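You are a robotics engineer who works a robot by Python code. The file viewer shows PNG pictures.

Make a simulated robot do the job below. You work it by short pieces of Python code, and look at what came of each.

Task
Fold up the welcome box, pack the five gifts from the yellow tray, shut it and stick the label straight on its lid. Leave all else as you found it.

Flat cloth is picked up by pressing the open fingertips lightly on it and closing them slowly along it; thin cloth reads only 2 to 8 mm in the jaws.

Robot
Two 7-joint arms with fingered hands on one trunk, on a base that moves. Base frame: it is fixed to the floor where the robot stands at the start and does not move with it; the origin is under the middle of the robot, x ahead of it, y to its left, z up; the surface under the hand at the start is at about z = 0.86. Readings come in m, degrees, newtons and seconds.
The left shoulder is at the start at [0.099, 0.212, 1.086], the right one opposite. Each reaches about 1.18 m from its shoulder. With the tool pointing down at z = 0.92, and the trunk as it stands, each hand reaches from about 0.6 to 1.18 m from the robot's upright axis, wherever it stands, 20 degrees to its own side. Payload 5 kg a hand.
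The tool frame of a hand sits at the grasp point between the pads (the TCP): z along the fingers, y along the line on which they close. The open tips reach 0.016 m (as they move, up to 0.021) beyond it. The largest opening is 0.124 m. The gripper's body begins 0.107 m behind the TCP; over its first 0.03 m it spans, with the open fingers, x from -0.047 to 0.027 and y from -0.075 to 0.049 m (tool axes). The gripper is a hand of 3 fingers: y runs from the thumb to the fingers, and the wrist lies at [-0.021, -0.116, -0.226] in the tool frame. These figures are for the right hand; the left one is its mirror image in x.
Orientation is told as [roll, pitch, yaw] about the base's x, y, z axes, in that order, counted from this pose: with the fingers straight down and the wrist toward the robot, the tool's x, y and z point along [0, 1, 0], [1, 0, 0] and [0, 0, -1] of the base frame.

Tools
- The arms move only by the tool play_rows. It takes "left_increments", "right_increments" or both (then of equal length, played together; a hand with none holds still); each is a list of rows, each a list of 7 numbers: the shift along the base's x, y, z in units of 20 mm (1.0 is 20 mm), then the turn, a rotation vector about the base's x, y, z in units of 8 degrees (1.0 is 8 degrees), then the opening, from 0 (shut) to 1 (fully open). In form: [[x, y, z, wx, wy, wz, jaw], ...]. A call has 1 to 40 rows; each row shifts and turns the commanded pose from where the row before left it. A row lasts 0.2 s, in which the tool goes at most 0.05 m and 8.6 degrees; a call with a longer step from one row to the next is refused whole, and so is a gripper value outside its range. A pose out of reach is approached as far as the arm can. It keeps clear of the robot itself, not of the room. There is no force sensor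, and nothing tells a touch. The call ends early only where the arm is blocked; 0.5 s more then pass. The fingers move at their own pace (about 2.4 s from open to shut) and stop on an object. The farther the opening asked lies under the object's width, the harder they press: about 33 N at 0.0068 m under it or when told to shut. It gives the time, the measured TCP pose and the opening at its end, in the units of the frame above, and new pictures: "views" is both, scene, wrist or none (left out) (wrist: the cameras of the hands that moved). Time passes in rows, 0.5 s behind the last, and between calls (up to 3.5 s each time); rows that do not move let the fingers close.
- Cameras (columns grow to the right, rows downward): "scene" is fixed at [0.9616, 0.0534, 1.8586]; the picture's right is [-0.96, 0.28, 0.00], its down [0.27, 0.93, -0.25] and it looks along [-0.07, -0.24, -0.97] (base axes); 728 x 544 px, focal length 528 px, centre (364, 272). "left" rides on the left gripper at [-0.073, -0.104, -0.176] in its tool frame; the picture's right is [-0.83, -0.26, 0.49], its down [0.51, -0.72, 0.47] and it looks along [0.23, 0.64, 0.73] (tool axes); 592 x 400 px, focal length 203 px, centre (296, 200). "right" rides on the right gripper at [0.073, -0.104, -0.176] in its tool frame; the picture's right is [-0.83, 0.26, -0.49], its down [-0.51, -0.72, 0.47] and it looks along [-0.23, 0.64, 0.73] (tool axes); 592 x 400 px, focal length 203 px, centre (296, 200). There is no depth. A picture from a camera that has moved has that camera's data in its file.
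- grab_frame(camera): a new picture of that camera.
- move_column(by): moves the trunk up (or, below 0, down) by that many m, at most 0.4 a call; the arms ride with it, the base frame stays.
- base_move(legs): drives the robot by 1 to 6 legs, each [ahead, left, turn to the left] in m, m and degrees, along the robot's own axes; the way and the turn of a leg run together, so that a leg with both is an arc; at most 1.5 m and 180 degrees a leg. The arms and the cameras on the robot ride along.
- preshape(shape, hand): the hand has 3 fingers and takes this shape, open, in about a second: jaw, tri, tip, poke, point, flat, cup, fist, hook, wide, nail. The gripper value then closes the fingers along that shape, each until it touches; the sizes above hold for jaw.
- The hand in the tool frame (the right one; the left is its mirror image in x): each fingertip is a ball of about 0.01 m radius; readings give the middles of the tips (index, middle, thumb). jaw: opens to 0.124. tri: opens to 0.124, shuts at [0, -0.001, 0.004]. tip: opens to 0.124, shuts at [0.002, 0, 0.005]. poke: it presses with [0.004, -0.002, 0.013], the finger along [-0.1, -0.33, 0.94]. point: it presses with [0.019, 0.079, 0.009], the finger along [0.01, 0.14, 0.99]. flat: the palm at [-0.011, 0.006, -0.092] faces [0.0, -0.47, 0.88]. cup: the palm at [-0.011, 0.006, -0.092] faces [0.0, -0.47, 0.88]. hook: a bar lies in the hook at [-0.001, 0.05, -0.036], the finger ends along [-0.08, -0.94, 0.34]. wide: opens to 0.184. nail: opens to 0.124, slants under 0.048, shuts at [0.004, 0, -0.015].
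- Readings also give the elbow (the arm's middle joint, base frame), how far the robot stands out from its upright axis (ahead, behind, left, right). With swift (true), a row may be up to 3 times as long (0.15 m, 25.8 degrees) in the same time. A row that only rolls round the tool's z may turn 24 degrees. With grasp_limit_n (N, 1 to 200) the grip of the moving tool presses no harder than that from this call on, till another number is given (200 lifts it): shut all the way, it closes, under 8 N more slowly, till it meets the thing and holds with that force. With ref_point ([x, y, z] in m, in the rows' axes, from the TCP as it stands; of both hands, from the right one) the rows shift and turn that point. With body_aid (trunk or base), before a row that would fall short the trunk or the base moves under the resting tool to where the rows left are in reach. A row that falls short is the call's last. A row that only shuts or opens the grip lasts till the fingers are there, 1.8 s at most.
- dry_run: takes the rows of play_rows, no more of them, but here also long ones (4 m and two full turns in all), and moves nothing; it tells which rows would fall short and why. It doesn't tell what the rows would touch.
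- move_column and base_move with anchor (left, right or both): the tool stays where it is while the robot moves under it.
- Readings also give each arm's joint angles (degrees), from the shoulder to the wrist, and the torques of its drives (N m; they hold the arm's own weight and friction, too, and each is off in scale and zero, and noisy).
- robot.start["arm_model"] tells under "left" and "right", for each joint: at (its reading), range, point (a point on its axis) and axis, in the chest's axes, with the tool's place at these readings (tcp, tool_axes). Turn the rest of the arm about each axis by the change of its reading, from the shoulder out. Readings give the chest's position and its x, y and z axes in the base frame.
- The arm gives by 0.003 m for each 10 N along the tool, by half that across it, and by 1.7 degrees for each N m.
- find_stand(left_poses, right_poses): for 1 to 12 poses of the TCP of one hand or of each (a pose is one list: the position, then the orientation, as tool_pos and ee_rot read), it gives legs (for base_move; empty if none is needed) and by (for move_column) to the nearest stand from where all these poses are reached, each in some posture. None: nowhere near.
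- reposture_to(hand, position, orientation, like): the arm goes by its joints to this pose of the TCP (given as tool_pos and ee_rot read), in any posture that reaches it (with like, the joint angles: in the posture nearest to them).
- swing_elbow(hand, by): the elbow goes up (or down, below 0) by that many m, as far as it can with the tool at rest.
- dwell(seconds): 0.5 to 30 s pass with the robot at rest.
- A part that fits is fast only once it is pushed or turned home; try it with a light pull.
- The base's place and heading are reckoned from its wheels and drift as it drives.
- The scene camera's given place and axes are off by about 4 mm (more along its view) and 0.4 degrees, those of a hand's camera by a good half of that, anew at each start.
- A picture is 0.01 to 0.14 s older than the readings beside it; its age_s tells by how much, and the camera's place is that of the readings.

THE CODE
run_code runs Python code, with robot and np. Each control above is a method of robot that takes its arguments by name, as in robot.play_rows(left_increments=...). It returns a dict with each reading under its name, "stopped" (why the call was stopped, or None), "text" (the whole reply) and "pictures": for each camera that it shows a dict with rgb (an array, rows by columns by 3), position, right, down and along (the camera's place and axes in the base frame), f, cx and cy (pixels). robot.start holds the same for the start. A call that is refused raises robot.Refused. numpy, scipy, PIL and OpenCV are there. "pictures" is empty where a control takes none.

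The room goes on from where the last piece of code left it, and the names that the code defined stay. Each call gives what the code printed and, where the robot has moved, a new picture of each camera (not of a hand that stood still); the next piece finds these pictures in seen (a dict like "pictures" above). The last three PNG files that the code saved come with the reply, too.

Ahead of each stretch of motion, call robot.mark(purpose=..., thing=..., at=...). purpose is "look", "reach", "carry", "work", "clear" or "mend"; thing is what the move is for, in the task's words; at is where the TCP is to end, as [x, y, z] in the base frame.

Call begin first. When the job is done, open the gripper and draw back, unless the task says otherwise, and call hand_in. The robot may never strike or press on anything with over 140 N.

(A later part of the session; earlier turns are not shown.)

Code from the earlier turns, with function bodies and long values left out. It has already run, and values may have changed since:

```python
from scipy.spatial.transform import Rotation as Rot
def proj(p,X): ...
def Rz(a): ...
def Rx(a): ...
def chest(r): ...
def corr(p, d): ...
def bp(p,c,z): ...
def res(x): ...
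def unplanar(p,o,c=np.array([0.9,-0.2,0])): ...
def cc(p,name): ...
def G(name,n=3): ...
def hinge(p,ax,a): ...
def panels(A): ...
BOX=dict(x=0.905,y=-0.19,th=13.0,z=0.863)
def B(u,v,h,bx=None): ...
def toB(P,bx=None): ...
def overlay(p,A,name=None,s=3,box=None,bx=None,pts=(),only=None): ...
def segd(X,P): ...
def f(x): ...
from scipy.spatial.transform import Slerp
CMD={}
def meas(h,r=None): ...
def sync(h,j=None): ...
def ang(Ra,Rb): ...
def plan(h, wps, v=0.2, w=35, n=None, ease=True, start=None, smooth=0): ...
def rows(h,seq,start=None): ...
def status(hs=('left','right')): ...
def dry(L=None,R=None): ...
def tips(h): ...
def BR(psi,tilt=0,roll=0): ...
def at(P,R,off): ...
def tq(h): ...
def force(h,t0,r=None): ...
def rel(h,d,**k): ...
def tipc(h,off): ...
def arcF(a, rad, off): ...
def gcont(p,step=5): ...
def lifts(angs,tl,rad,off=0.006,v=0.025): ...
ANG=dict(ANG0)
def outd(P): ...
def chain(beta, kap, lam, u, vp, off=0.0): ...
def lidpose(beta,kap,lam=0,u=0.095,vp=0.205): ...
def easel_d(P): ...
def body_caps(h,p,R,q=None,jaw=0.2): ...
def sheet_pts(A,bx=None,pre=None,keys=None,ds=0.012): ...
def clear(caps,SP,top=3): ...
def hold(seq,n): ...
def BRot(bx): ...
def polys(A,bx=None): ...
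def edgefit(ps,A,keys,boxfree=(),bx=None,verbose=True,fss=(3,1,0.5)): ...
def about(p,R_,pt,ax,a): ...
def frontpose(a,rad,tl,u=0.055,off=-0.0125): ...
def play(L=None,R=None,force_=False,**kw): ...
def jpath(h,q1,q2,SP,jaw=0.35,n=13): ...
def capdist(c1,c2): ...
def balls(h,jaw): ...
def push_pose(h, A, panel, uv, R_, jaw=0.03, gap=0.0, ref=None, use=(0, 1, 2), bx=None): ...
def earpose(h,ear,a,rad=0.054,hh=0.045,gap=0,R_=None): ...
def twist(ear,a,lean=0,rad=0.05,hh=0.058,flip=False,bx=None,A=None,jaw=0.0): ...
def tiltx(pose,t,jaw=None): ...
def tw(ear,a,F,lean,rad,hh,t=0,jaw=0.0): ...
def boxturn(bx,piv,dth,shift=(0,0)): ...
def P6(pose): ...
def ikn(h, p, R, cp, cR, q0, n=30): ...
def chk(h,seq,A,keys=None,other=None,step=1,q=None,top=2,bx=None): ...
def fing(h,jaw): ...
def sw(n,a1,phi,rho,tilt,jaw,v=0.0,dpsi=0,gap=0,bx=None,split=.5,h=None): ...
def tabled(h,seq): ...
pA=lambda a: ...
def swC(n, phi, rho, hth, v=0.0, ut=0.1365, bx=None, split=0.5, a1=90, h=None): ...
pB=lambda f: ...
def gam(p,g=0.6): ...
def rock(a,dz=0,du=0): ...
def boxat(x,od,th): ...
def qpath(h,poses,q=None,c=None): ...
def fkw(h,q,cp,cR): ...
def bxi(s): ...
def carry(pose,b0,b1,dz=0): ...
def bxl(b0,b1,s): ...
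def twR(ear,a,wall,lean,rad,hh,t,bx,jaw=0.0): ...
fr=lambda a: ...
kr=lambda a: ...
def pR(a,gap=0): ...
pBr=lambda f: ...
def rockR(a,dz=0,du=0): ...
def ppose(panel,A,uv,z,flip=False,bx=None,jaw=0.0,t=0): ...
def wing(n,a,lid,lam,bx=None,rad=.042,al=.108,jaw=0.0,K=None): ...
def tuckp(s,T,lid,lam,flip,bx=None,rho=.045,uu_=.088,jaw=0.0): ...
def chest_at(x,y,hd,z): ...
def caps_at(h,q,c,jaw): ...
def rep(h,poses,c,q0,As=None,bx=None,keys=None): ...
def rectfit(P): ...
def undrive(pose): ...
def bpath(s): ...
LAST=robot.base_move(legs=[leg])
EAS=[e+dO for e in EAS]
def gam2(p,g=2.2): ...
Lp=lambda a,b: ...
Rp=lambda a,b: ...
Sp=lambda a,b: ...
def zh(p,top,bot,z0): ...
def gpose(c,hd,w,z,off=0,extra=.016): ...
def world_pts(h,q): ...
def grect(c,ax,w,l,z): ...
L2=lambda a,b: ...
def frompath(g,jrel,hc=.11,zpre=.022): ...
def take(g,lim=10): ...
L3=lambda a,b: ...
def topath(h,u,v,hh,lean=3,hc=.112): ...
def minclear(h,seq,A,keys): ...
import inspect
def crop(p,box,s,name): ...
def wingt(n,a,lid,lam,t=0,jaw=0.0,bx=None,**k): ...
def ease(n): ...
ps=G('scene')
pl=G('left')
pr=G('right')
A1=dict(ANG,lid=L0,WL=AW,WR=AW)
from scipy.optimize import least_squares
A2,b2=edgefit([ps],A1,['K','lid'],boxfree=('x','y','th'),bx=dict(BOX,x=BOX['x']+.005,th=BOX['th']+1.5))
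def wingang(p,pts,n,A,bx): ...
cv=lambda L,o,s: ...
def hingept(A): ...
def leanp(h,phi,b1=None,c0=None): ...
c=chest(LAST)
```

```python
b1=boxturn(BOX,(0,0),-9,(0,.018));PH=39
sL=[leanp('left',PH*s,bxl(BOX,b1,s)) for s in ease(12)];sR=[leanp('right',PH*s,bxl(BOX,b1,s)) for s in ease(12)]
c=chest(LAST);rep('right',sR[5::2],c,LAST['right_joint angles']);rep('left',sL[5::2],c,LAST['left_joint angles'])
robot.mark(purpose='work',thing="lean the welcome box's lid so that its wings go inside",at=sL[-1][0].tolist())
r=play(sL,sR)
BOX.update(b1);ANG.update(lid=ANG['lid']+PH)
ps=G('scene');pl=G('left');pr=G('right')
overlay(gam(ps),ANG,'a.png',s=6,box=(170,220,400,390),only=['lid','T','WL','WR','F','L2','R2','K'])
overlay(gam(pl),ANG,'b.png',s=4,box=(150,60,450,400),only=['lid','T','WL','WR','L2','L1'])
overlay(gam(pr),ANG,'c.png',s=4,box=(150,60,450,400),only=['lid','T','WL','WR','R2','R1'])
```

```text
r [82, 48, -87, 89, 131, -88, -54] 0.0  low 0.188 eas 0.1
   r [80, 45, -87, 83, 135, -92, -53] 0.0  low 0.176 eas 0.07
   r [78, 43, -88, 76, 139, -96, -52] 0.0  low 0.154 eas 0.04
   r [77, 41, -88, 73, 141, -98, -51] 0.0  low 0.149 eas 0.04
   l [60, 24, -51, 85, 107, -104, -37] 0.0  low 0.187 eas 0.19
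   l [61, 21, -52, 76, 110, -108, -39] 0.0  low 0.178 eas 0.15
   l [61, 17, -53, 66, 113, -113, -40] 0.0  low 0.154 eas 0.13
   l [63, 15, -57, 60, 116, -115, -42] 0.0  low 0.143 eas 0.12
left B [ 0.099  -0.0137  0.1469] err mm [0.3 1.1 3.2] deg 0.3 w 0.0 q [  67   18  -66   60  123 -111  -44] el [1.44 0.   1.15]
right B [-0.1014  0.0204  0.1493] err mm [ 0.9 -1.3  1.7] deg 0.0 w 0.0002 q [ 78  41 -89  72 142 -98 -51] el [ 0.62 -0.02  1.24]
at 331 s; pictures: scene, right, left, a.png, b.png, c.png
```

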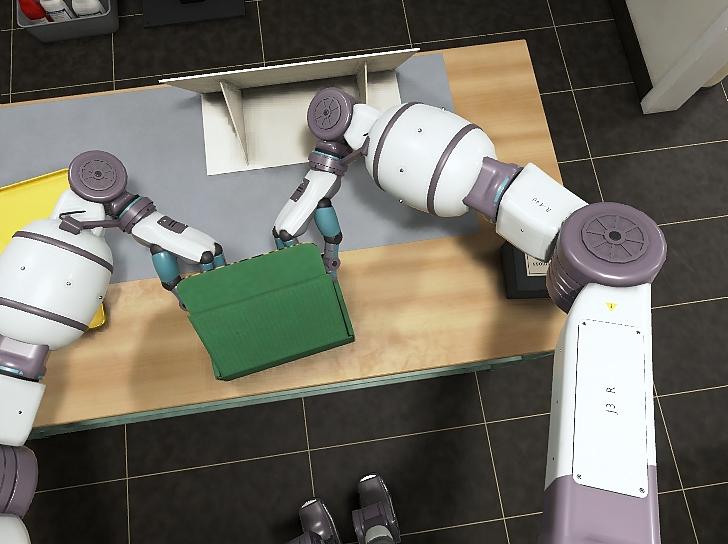

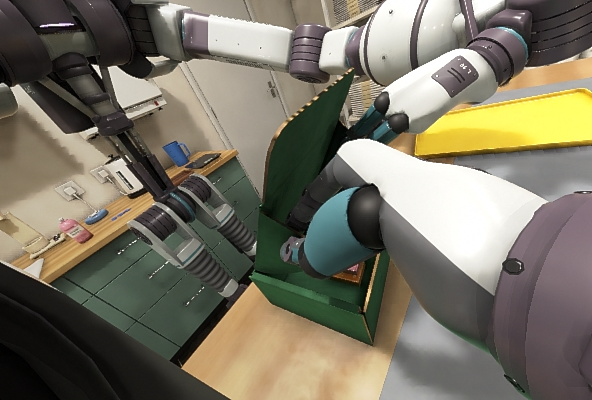

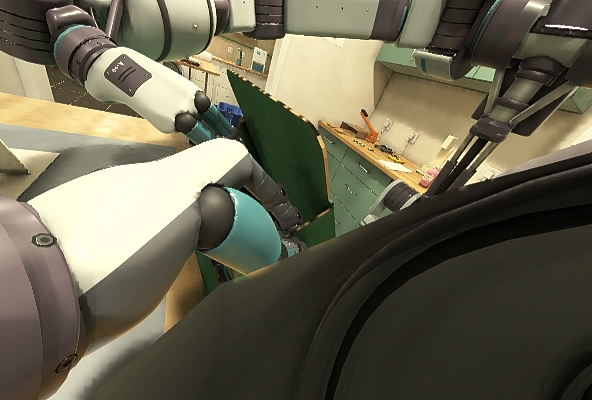

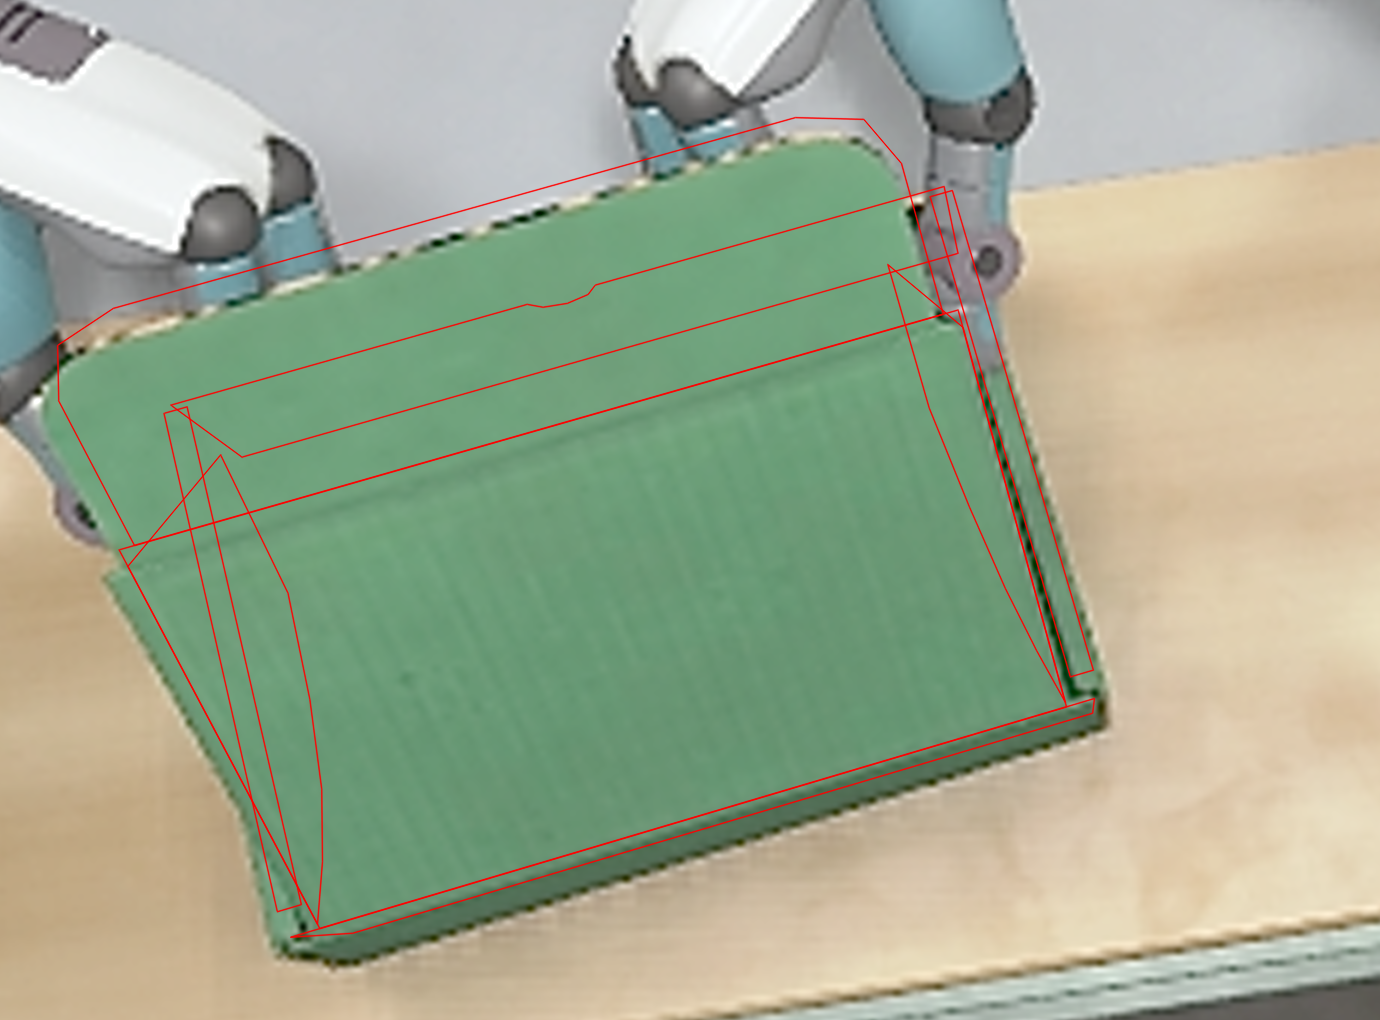

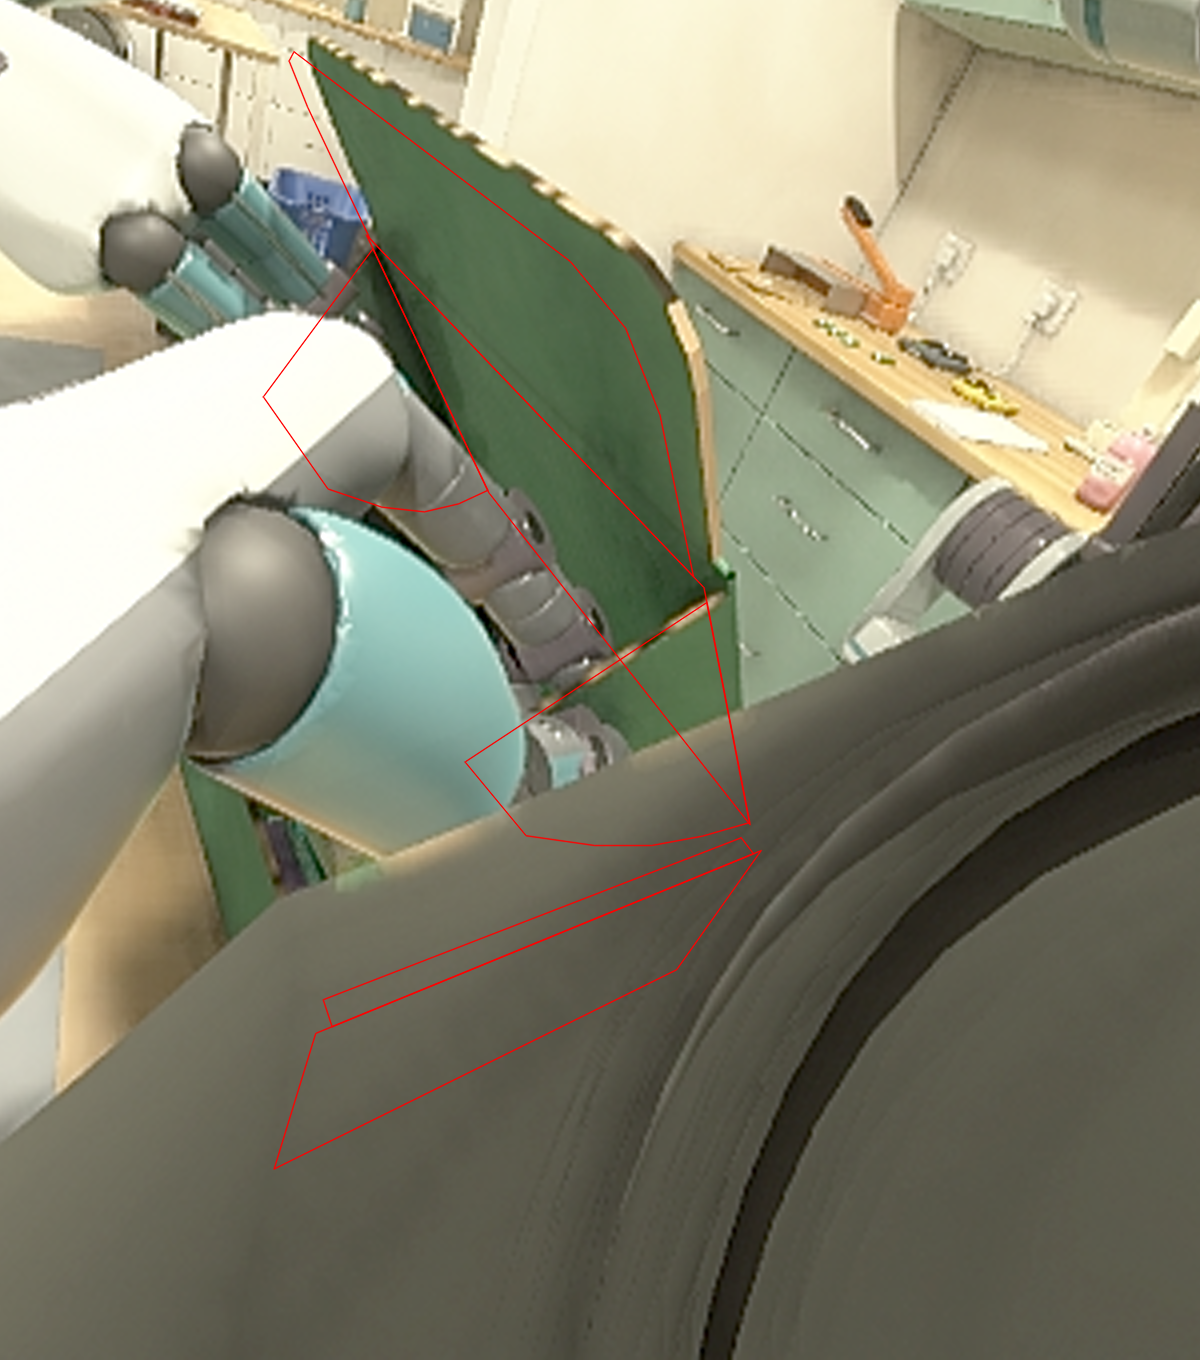

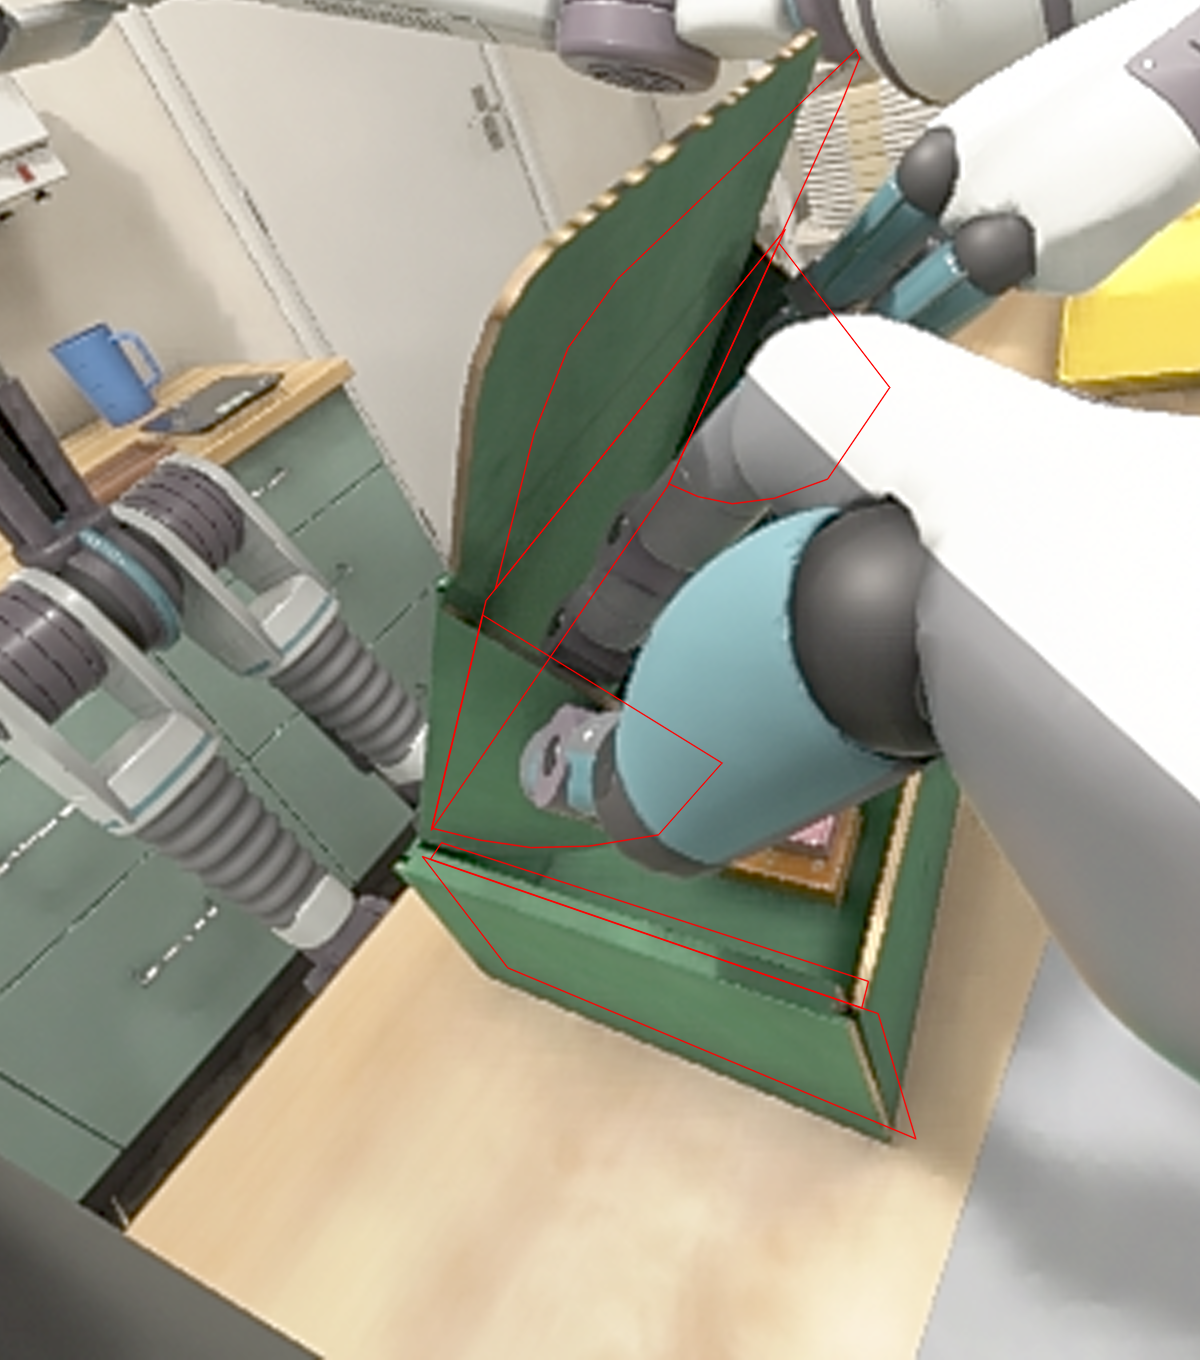

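```python
A1=dict(ANG,K=90,lid=35)
for pp,nm in(([ps],'scene'),([pr],'right'),([ps,pr],'both')):
    print(nm);A2,b2=edgefit(pp,A1,['lid'],boxfree=('x','y','th'),bx=dict(BOX,y=BOX['y']+.006))
# point fit
def P_(A,bx,k,i): return polys(A,bx)[k][i]
cvs=lambda u,v:(170+u/6,220+v/6)
cvr=lambda u,v:(150+u/4,60+v/4)
def mk(x): return dict(ANG,K=x[3],lid=x[4]-x[3]+90,T=x[5]),dict(x=x[0],y=x[1],th=x[2],z=.863)
obs=[(ps,lambda A,b:B(.1225,.0815,-.003,b),cvs(345,968)),(ps,lambda A,b:B(-.1225,.0815,-.003,b),cvs(1107,727)),
     (ps,lambda A,b:P_(A,b,'lid',2),cvs(105,577)),(ps,lambda A,b:P_(A,b,'lid',3),cvs(957,322)),
     (pr,lambda A,b:B(-.1235,-.081,-.003,b),cvr(890,1142)),(pr,lambda A,b:B(-.1235,.0815,-.003,b),cvr(492,978)),
     (pr,lambda A,b:B(-.1235,-.080,.081,b),cvr(848,1020)),(pr,lambda A,b:P_(A,b,'lid',3),cvr(440,582)),(pl,lambda A,b:P_(A,b,'lid',2),cvr(730,570))]
def f(x):
    A,b=mk(x);return np.concatenate([proj(p,F(A,b))-np.array(uv) for p,F,uv in obs]+[[(x[3]-89)*.3,x[5]*.3]])
s=least_squares(f,[BOX['x'],BOX['y'],BOX['th'],89,35,0],x_scale=[.001,.001,1,1,1,1]);print(s.x,s.fun.round(1))
A2,b2=mk(s.x)
overlay(gam(ps),A2,'a.png',s=6,box=(170,220,400,390),bx=b2,only=['lid','T','WL','WR','F','L2','R2','K'])
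overlay(gam(pl),A2,'b.png',s=4,box=(150,60,450,400),bx=b2,only=['lid','T','WL','WR','L2','L1'])
overlay(gam(pr),A2,'c.png',s=4,box=(150,60,450,400),bx=b2,only=['lid','T','WL','WR','R2','R1'])
```

```text
scene
{'lid': 33.7} {'x': 1.0507, 'y': -0.1445, 'th': 0.5164, 'z': 0.863, 'rx': 0.0, 'ry': 0.0} inl 0.84
right
{'lid': 34.6} {'x': 1.0442, 'y': -0.1401, 'th': -0.01, 'z': 0.863, 'rx': 0.0, 'ry': 0.0} inl 0.41
both
{'lid': 35.0} {'x': 1.0441, 'y': -0.1408, 'th': -0.2988, 'z': 0.863, 'rx': 0.0, 'ry': 0.0} inl 0.4
[ 1.0473 -0.1436 -0.6528 90.2512 33.5261  0.    ] [ 1.1 -1.1  0.6  2.2  2.5 -1.1  1.8  1.8  1.5  0.9  0.4 -2.   0.  -1.6  2.1 -0.   0.8 -1.4  0.4  0. ]
at 331 s; pictures: a.png, b.png, c.png
```

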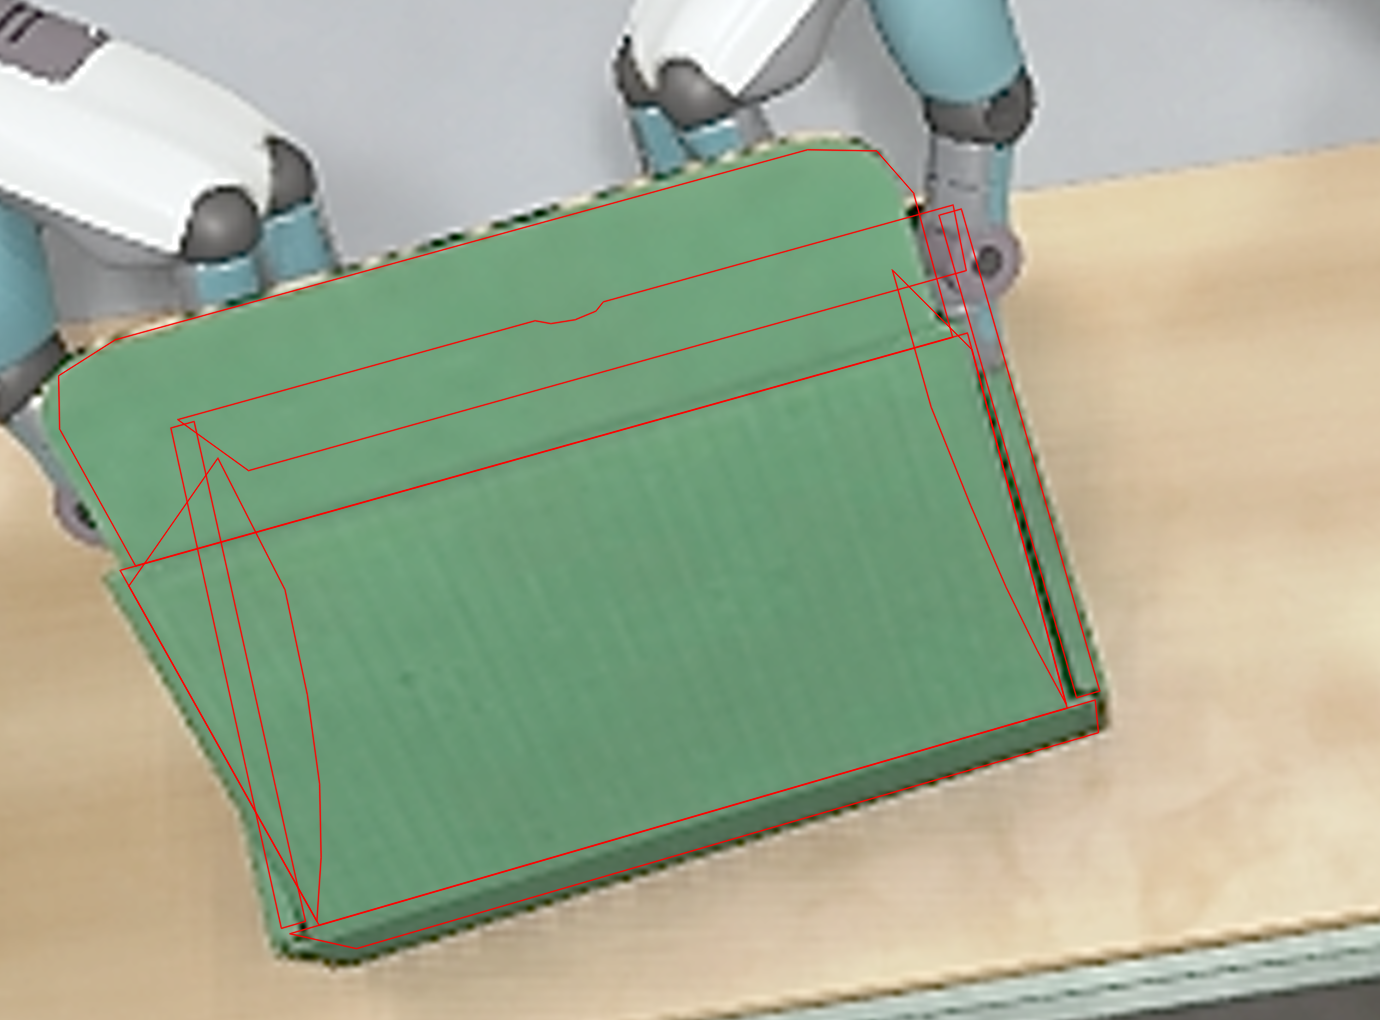

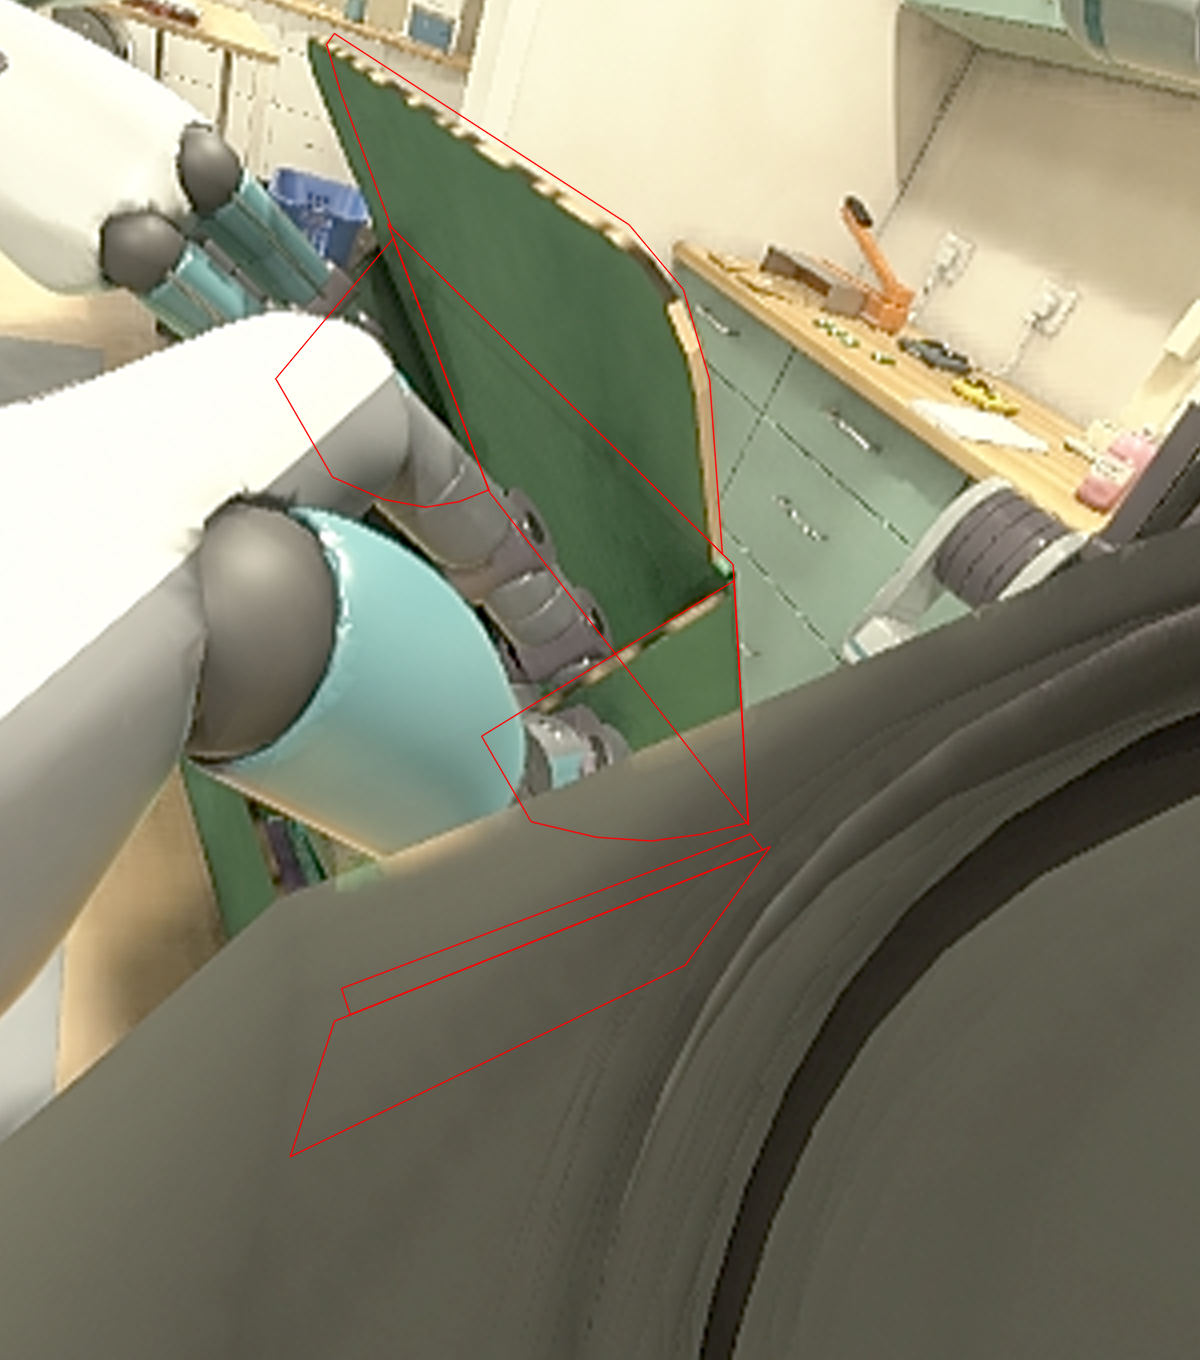

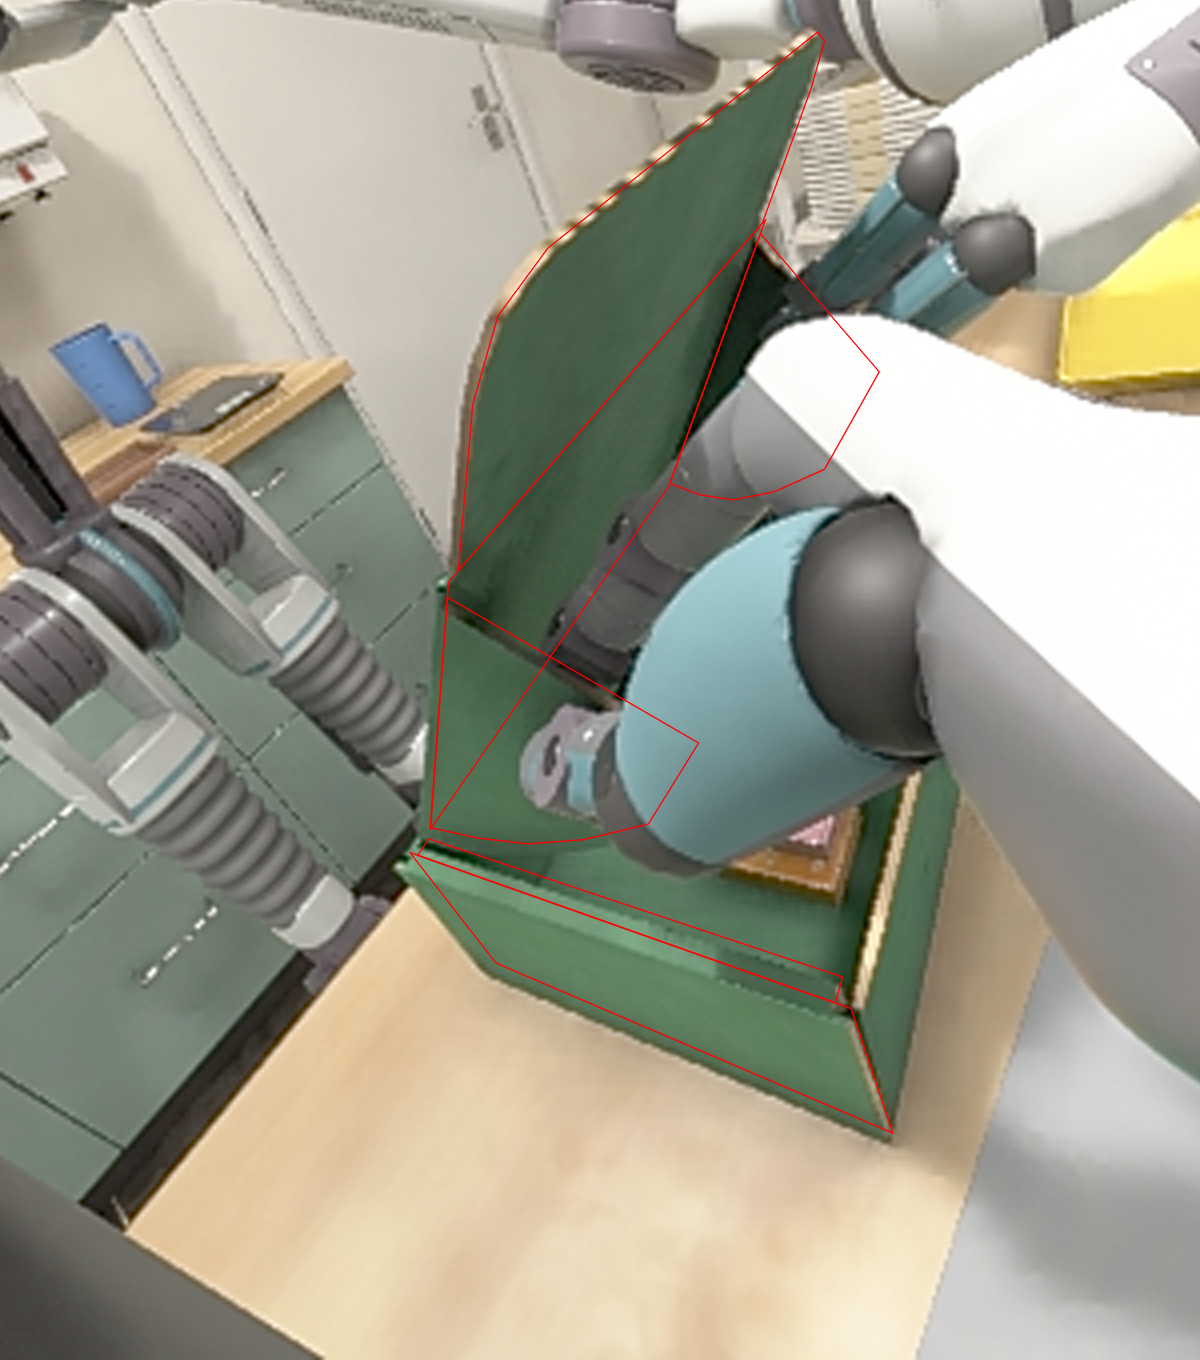

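```python
BOX.update(x=1.048,y=-0.1435,th=0.1);ANG.update(K=90,lid=34.5,WL=102,WR=102)
def fcaps(h,p,R,jaw):
    m=1 if h=='right' else -1;T=lambda x:p+R@(np.array(x)*[m,1,1]);g=.0095+.062*jaw
    return {'i0':(T([.0085,g,.005]),T([.009,g+.019,-.035]),.0098),'m0':(T([-.0155,g,.005]),T([-.016,g+.019,-.035]),.0098),'t0':(T([0,-g-.001,.0035]),T([0,-g-.015,-.04]),.012)}
def allcaps(h,p,R,jaw,q=None): return {**body_caps(h,p,R,q,jaw),**fcaps(h,p,R,jaw)}
for lam,rho,flip in((20,.045,False),(35,.048,False),(45,.05,False),(20,.05,True),(35,.052,True)):
    o=[]
    for T in(0,50,60,70,80):
        A=dict(ANG,lid=45,WL=90,T=T);p,R_,_=tuckp(1,T,45,lam,flip,rho=rho,uu_=.086)
        o.append((T,clear(allcaps('left',p,R_,0.0),sheet_pts(A,keys=['WL','lid','F','L2'],ds=.003),1)[0]))
    print(lam,rho,flip,o)
c=chest(LAST)
for lam in(20,35):
    st=[(0,34.5),(0,42),(30,46),(50,48),(70,50)]
    rep('left',[tuckp(1,T,l,lam,False,rho=.048,uu_=.086) for T,l in st],c,LAST['left_joint angles'],[dict(ANG,lid=l,T=T,WL=90) for T,l in st],keys=['WL','lid','F','L2','T'])
```

```text
20 0.045 False [(0, (0.023, 'm0', 'lid')), (50, (0.019, 'm0', 'WL')), (60, (0.013, 'm0', 'WL')), (70, (0.006, 'm0', 'WL')), (80, (-0.002, 'm0', 'WL'))]
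35 0.048 False [(0, (0.029, 'm0', 'lid')), (50, (0.026, 'm0', 'WL')), (60, (0.02, 'm0', 'WL')), (70, (0.012, 'm0', 'WL')), (80, (0.004, 'm0', 'WL'))]
45 0.05 False [(0, (0.032, 'm0', 'lid')), (50, (0.028, 'm0', 'WL')), (60, (0.023, 'm0', 'WL')), (70, (0.016, 'm0', 'WL')), (80, (0.007, 'm0', 'WL'))]
20 0.05 True [(0, (0.034, 'i0', 'lid')), (50, (0.034, 'i0', 'lid')), (60, (0.026, 'thumb1', 'WL')), (70, (0.016, 'thumb1', 'WL')), (80, (0.006, 'thumb1', 'WL'))]
35 0.052 True [(0, (0.037, 'i0', 'lid')), (50, (0.037, 'i0', 'lid')), (60, (0.033, 't0', 'WL')), (70, (0.021, 'thumb1', 'WL')), (80, (0.008, 'thumb1', 'WL'))]
   l [66, 56, -71, 117, 87, -37, 91] 0.0 [(0.048, 'hand', 'T')] low 0.217 eas 0.29
   l [67, 53, -71, 112, 94, -42, 89] 0.0 [(0.044, 'hand', 'T')] low 0.204 eas 0.28
   l [70, 44, -72, 94, 114, -64, 95] 0.0 [(0.047, 'hand', 'T')] low 0.164 eas 0.25
   l [70, 38, -74, 83, 125, -77, 102] 0.0 [(0.033, 'hand', 'T')] low 0.129 eas 0.2
   l [69, 33, -76, 72, 135, -89, 110] 0.0 [(0.034, 'hand', 'T')] low 0.099 eas 0.2
   l [71, 51, -70, 115, 88, -53, 85] 0.0 [(0.032, 'hand', 'T')] low 0.231 eas 0.28
   l [71, 48, -71, 108, 94, -57, 83] 0.0 [(0.033, 'hand', 'T')] low 0.2 eas 0.26
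   l [73, 37, -72, 85, 115, -79, 85] 0.0 [(0.038, 'hand', 'T')] low 0.169 eas 0.2
   l [72, 31, -74, 71, 126, -92, 90] 0.0 [(0.038, 'hand', 'T')] low 0.127 eas 0.15
   l [69, 25, -76, 57, 136, -105, 97] 0.0 [(0.032, 'hand', 'L2')] low 0.077 eas 0.17
at 331 s; pictures: none, as the robot has not moved
```

```python
LAM=25;RHO=.046;UU=.085
def fchk(h,seq,A,keys=None,bx=None,step=1,q=None,other=True):
    cp,cR=chest(LAST);q=np.array(LAST[h+'_joint angles'] if q is None else q,float)
    oh='right' if h=='left' else 'left';co=body_caps(oh,*meas(oh),np.array(LAST[oh+'_joint angles']),CMD[oh][2])
    for i,(p,R_,j) in enumerate(seq):
        q,e=ikn(h,p,R_,cp,cR,q)
        if i%step==0 or i==len(seq)-1:
            SP=sheet_pts(A[i] if isinstance(A,list) else A,keys=keys,bx=bx,ds=.005);c=allcaps(h,p,R_,j,q)
            low=min(min(a[2],b_[2])-r_ for a,b_,r_ in c.values())-0.86
            print(i,toB(p).round(3),round(j,2),q.round().astype(int),round(e,3),clear(c,SP,2),capdist(body_caps(h,p,R_,q,j),co) if other else '','low',round(low,3),'eas',round(min(easel_d(x)-r_ for a,b_,r_ in c.values() for x in(a,b_)),2))
    return q
c_=CMD['left'];gT=tuckp(1,0,34.5,LAM,False,rho=RHO,uu_=UU,jaw=.25);preT=(gT[0]-gT[1][:,2]*.05,gT[1],.25)
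sl=Slerp([0,1],Rot.from_matrix([c_[1],gT[1]]));U=Rz(BOX['th'])@np.array([1.,0,0])
s0=[[c_[0],c_[1],.2]]
w1=c_[0]-c_[1][:,2]*.047
wp=[(w1,c_[1],.2,.1),(w1+U*.05-c_[1][:,2]*.01,sl(.2).as_matrix(),.22),(preT[0]+U*.02-gT[1][:,1]*-.012,sl(.8).as_matrix(),.25),preT]
seq=s0+plan('left',wp,v=.15,w=38,smooth=1,start=s0[0])
KC=['lid','T','WL','WR','F','L2','R2','K']
fchk('left',seq,dict(ANG,WL=91),KC)
print(dry(seq).split('\n')[0],ang(c_[1],gT[1]))
```

```text
0 [ 0.099 -0.024  0.144] 0.2 [  67   17  -66   60  123 -111  -44] 0.0 [(-0.0, 't0', 'WL'), (0.016, 'thumb1', 'WL')] (0.085, 'hand', 'hand') low 0.125 eas 0.12
1 [ 0.099 -0.029  0.148] 0.2 [  68   17  -66   59  123 -111  -45] 0.0 [(-0.001, 't0', 'WL'), (0.02, 'i0', 'WL')] (0.084, 'hand', 'hand') low 0.129 eas 0.11
2 [ 0.098 -0.039  0.155] 0.2 [  69   16  -66   57  123 -112  -45] 0.0 [(-0.002, 't0', 'WL'), (0.021, 'i0', 'WL')] (0.084, 'hand', 'hand') low 0.137 eas 0.1
3 [ 0.098 -0.052  0.165] 0.2 [  70   15  -66   54  123 -114  -46] 0.0 [(0.007, 't0', 'WL'), (0.022, 'i0', 'WL')] (0.084, 'mid1', 'hand') low 0.146 eas 0.1
4 [ 0.105 -0.061  0.171] 0.2 [  71   15  -65   52  124 -113  -43] 0.0 [(0.02, 't0', 'WL'), (0.024, 'i0', 'WL')] (0.092, 'mid1', 'hand') low 0.152 eas 0.11
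5 [ 0.119 -0.065  0.174] 0.21 [  70   18  -64   54  126 -110  -38] 0.0 [(0.023, 'i0', 'WL'), (0.023, 'm0', 'WL')] (0.109, 'mid1', 'hand') low 0.155 eas 0.14
6 [ 0.133 -0.067  0.177] 0.22 [  69   21  -63   56  127 -107  -33] 0.0 [(0.024, 'm0', 'WL'), (0.026, 'i0', 'WL')] (0.127, 'idx1', 'hand') low 0.156 eas 0.18
7 [ 0.143 -0.068  0.182] 0.22 [  68   24  -62   59  129 -103  -27] 0.0 [(0.029, 'm0', 'WL'), (0.032, 'i0', 'WL')] (0.139, 'idx1', 'hand') low 0.16 eas 0.21
8 [ 0.146 -0.067  0.189] 0.22 [ 66  27 -61  63 130 -98 -20] 0.0 [(0.035, 'm0', 'WL'), (0.038, 'i0', 'WL')] (0.146, 'idx1', 'hand') low 0.166 eas 0.21
9 [ 0.147 -0.066  0.198] 0.23 [ 65  31 -61  68 130 -92 -14] 0.0 [(0.04, 'm0', 'WL'), (0.043, 'i0', 'T')] (0.151, 'idx1', 'hand') low 0.174 eas 0.21
10 [ 0.148 -0.064  0.206] 0.23 [ 64  34 -60  73 130 -86  -7] 0.0 [(0.041, 'i0', 'T'), (0.044, 'm0', 'WL')] (0.157, 'idx1', 'hand') low 0.181 eas 0.22
11 [ 0.149 -0.063  0.215] 0.23 [ 63  37 -60  78 130 -80   0] 0.0 [(0.039, 'i0', 'T'), (0.049, 'm0', 'WL')] (0.164, 'idx1', 'hand') low 0.188 eas 0.23
12 [ 0.15  -0.061  0.223] 0.24 [ 63  41 -60  83 129 -75   7] 0.0 [(0.037, 'i0', 'T'), (0.049, 't0', 'T')] (0.171, 'idx1', 'hand') low 0.196 eas 0.23
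13 [ 0.151 -0.06   0.232] 0.24 [ 63  44 -60  87 128 -69  14] 0.0 [(0.036, 'i0', 'T'), (0.046, 't0', 'T')] (0.179, 'idx1', 'hand') low 0.203 eas 0.24
14 [ 0.152 -0.059  0.241] 0.24 [ 63  47 -61  92 126 -63  22] 0.0 [(0.036, 'i0', 'T'), (0.044, 't0', 'T')] (0.187, 'idx1', 'hand') low 0.21 eas 0.25
15 [ 0.153 -0.057  0.249] 0.25 [ 63  50 -62  97 123 -58  31] 0.0 [(0.037, 'i0', 'T'), (0.044, 't0', 'T')] (0.195, 'idx1', 'hand') low 0.218 eas 0.26
16 [ 0.151 -0.055  0.255] 0.25 [ 65  53 -64 102 119 -52  41] 0.0 [(0.037, 'i0', 'T'), (0.042, 't0', 'T')] (0.2, 'idx1', 'hand') low 0.223 eas 0.27
17 [ 0.147 -0.052  0.259] 0.25 [ 66  55 -67 106 113 -48  53] 0.0 [(0.034, 'i0', 'T'), (0.037, 't0', 'T')] (0.202, 'idx1', 'hand') low 0.225 eas 0.27
18 [ 0.141 -0.049  0.261] 0.25 [ 68  57 -69 111 105 -44  66] 0.0 [(0.03, 'i0', 'T'), (0.032, 't0', 'T')] (0.202, 'idx1', 'hand') low 0.226 eas 0.28
19 [ 0.136 -0.047  0.262] 0.25 [ 70  58 -71 114  98 -43  77] 0.0 [(0.027, 'i0', 'T'), (0.029, 't0', 'T')] (0.202, 'idx1', 'hand') low 0.227 eas 0.28
20 [ 0.134 -0.046  0.263] 0.25 [ 70  58 -71 115  96 -43  81] 0.0 [(0.025, 'i0', 'T'), (0.027, 't0', 'T')] (0.201, 'idx1', 'hand') low 0.228 eas 0.28
every row is in reach 112.45533570175284
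at 331 s; pictures: scene
```

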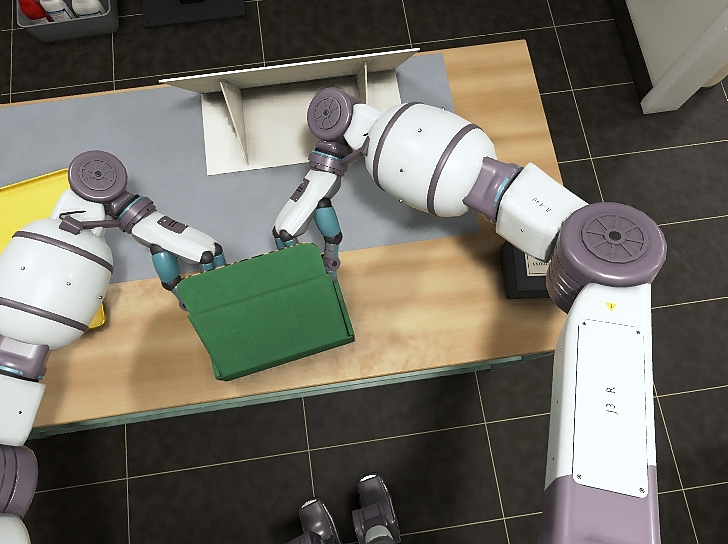

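```python
s0=[[c_[0]+U*.005,c_[1],.25]]
w1=c_[0]-c_[1][:,2]*.047+U*.008
wp=[(w1,sl(.04).as_matrix(),.28,.1),(w1+U*.045-c_[1][:,2]*.01,sl(.25).as_matrix(),.25),(preT[0]+U*.018+gT[1][:,1]*.010,sl(.82).as_matrix(),.25),preT]
seq=s0+plan('left',wp,v=.15,w=38,smooth=1,start=s0[0])
robot.mark(purpose='reach',thing="the lid's front tuck flap of the welcome box",at=gT[0].tolist())
r=play(seq)
ANG.update(WL=90)
ps=G('scene');pl=G('left');pr=G('right')
overlay(gam(ps),ANG,'a.png',s=6,box=(140,220,400,390),only=['lid','T','WL','WR','F','L2','R2','K'])
overlay(gam(pl),ANG,'b.png',s=4,box=(200,60,520,400),only=['lid','T','WL','L2','L1','F'])
overlay(gam(pr),ANG,'c.png',s=4,box=(150,60,450,400),only=['lid','T','WL','WR','R2','R1'])
```

```text
left B [ 0.1358 -0.0456  0.2655] err mm [1.9 0.3 2.3] deg 0.2 w 0.0306 q [ 79  60 -82 115 100 -38  80] el [1.72 0.17 1.29]
at 335 s; pictures: scene, left, a.png, b.png, c.png
```

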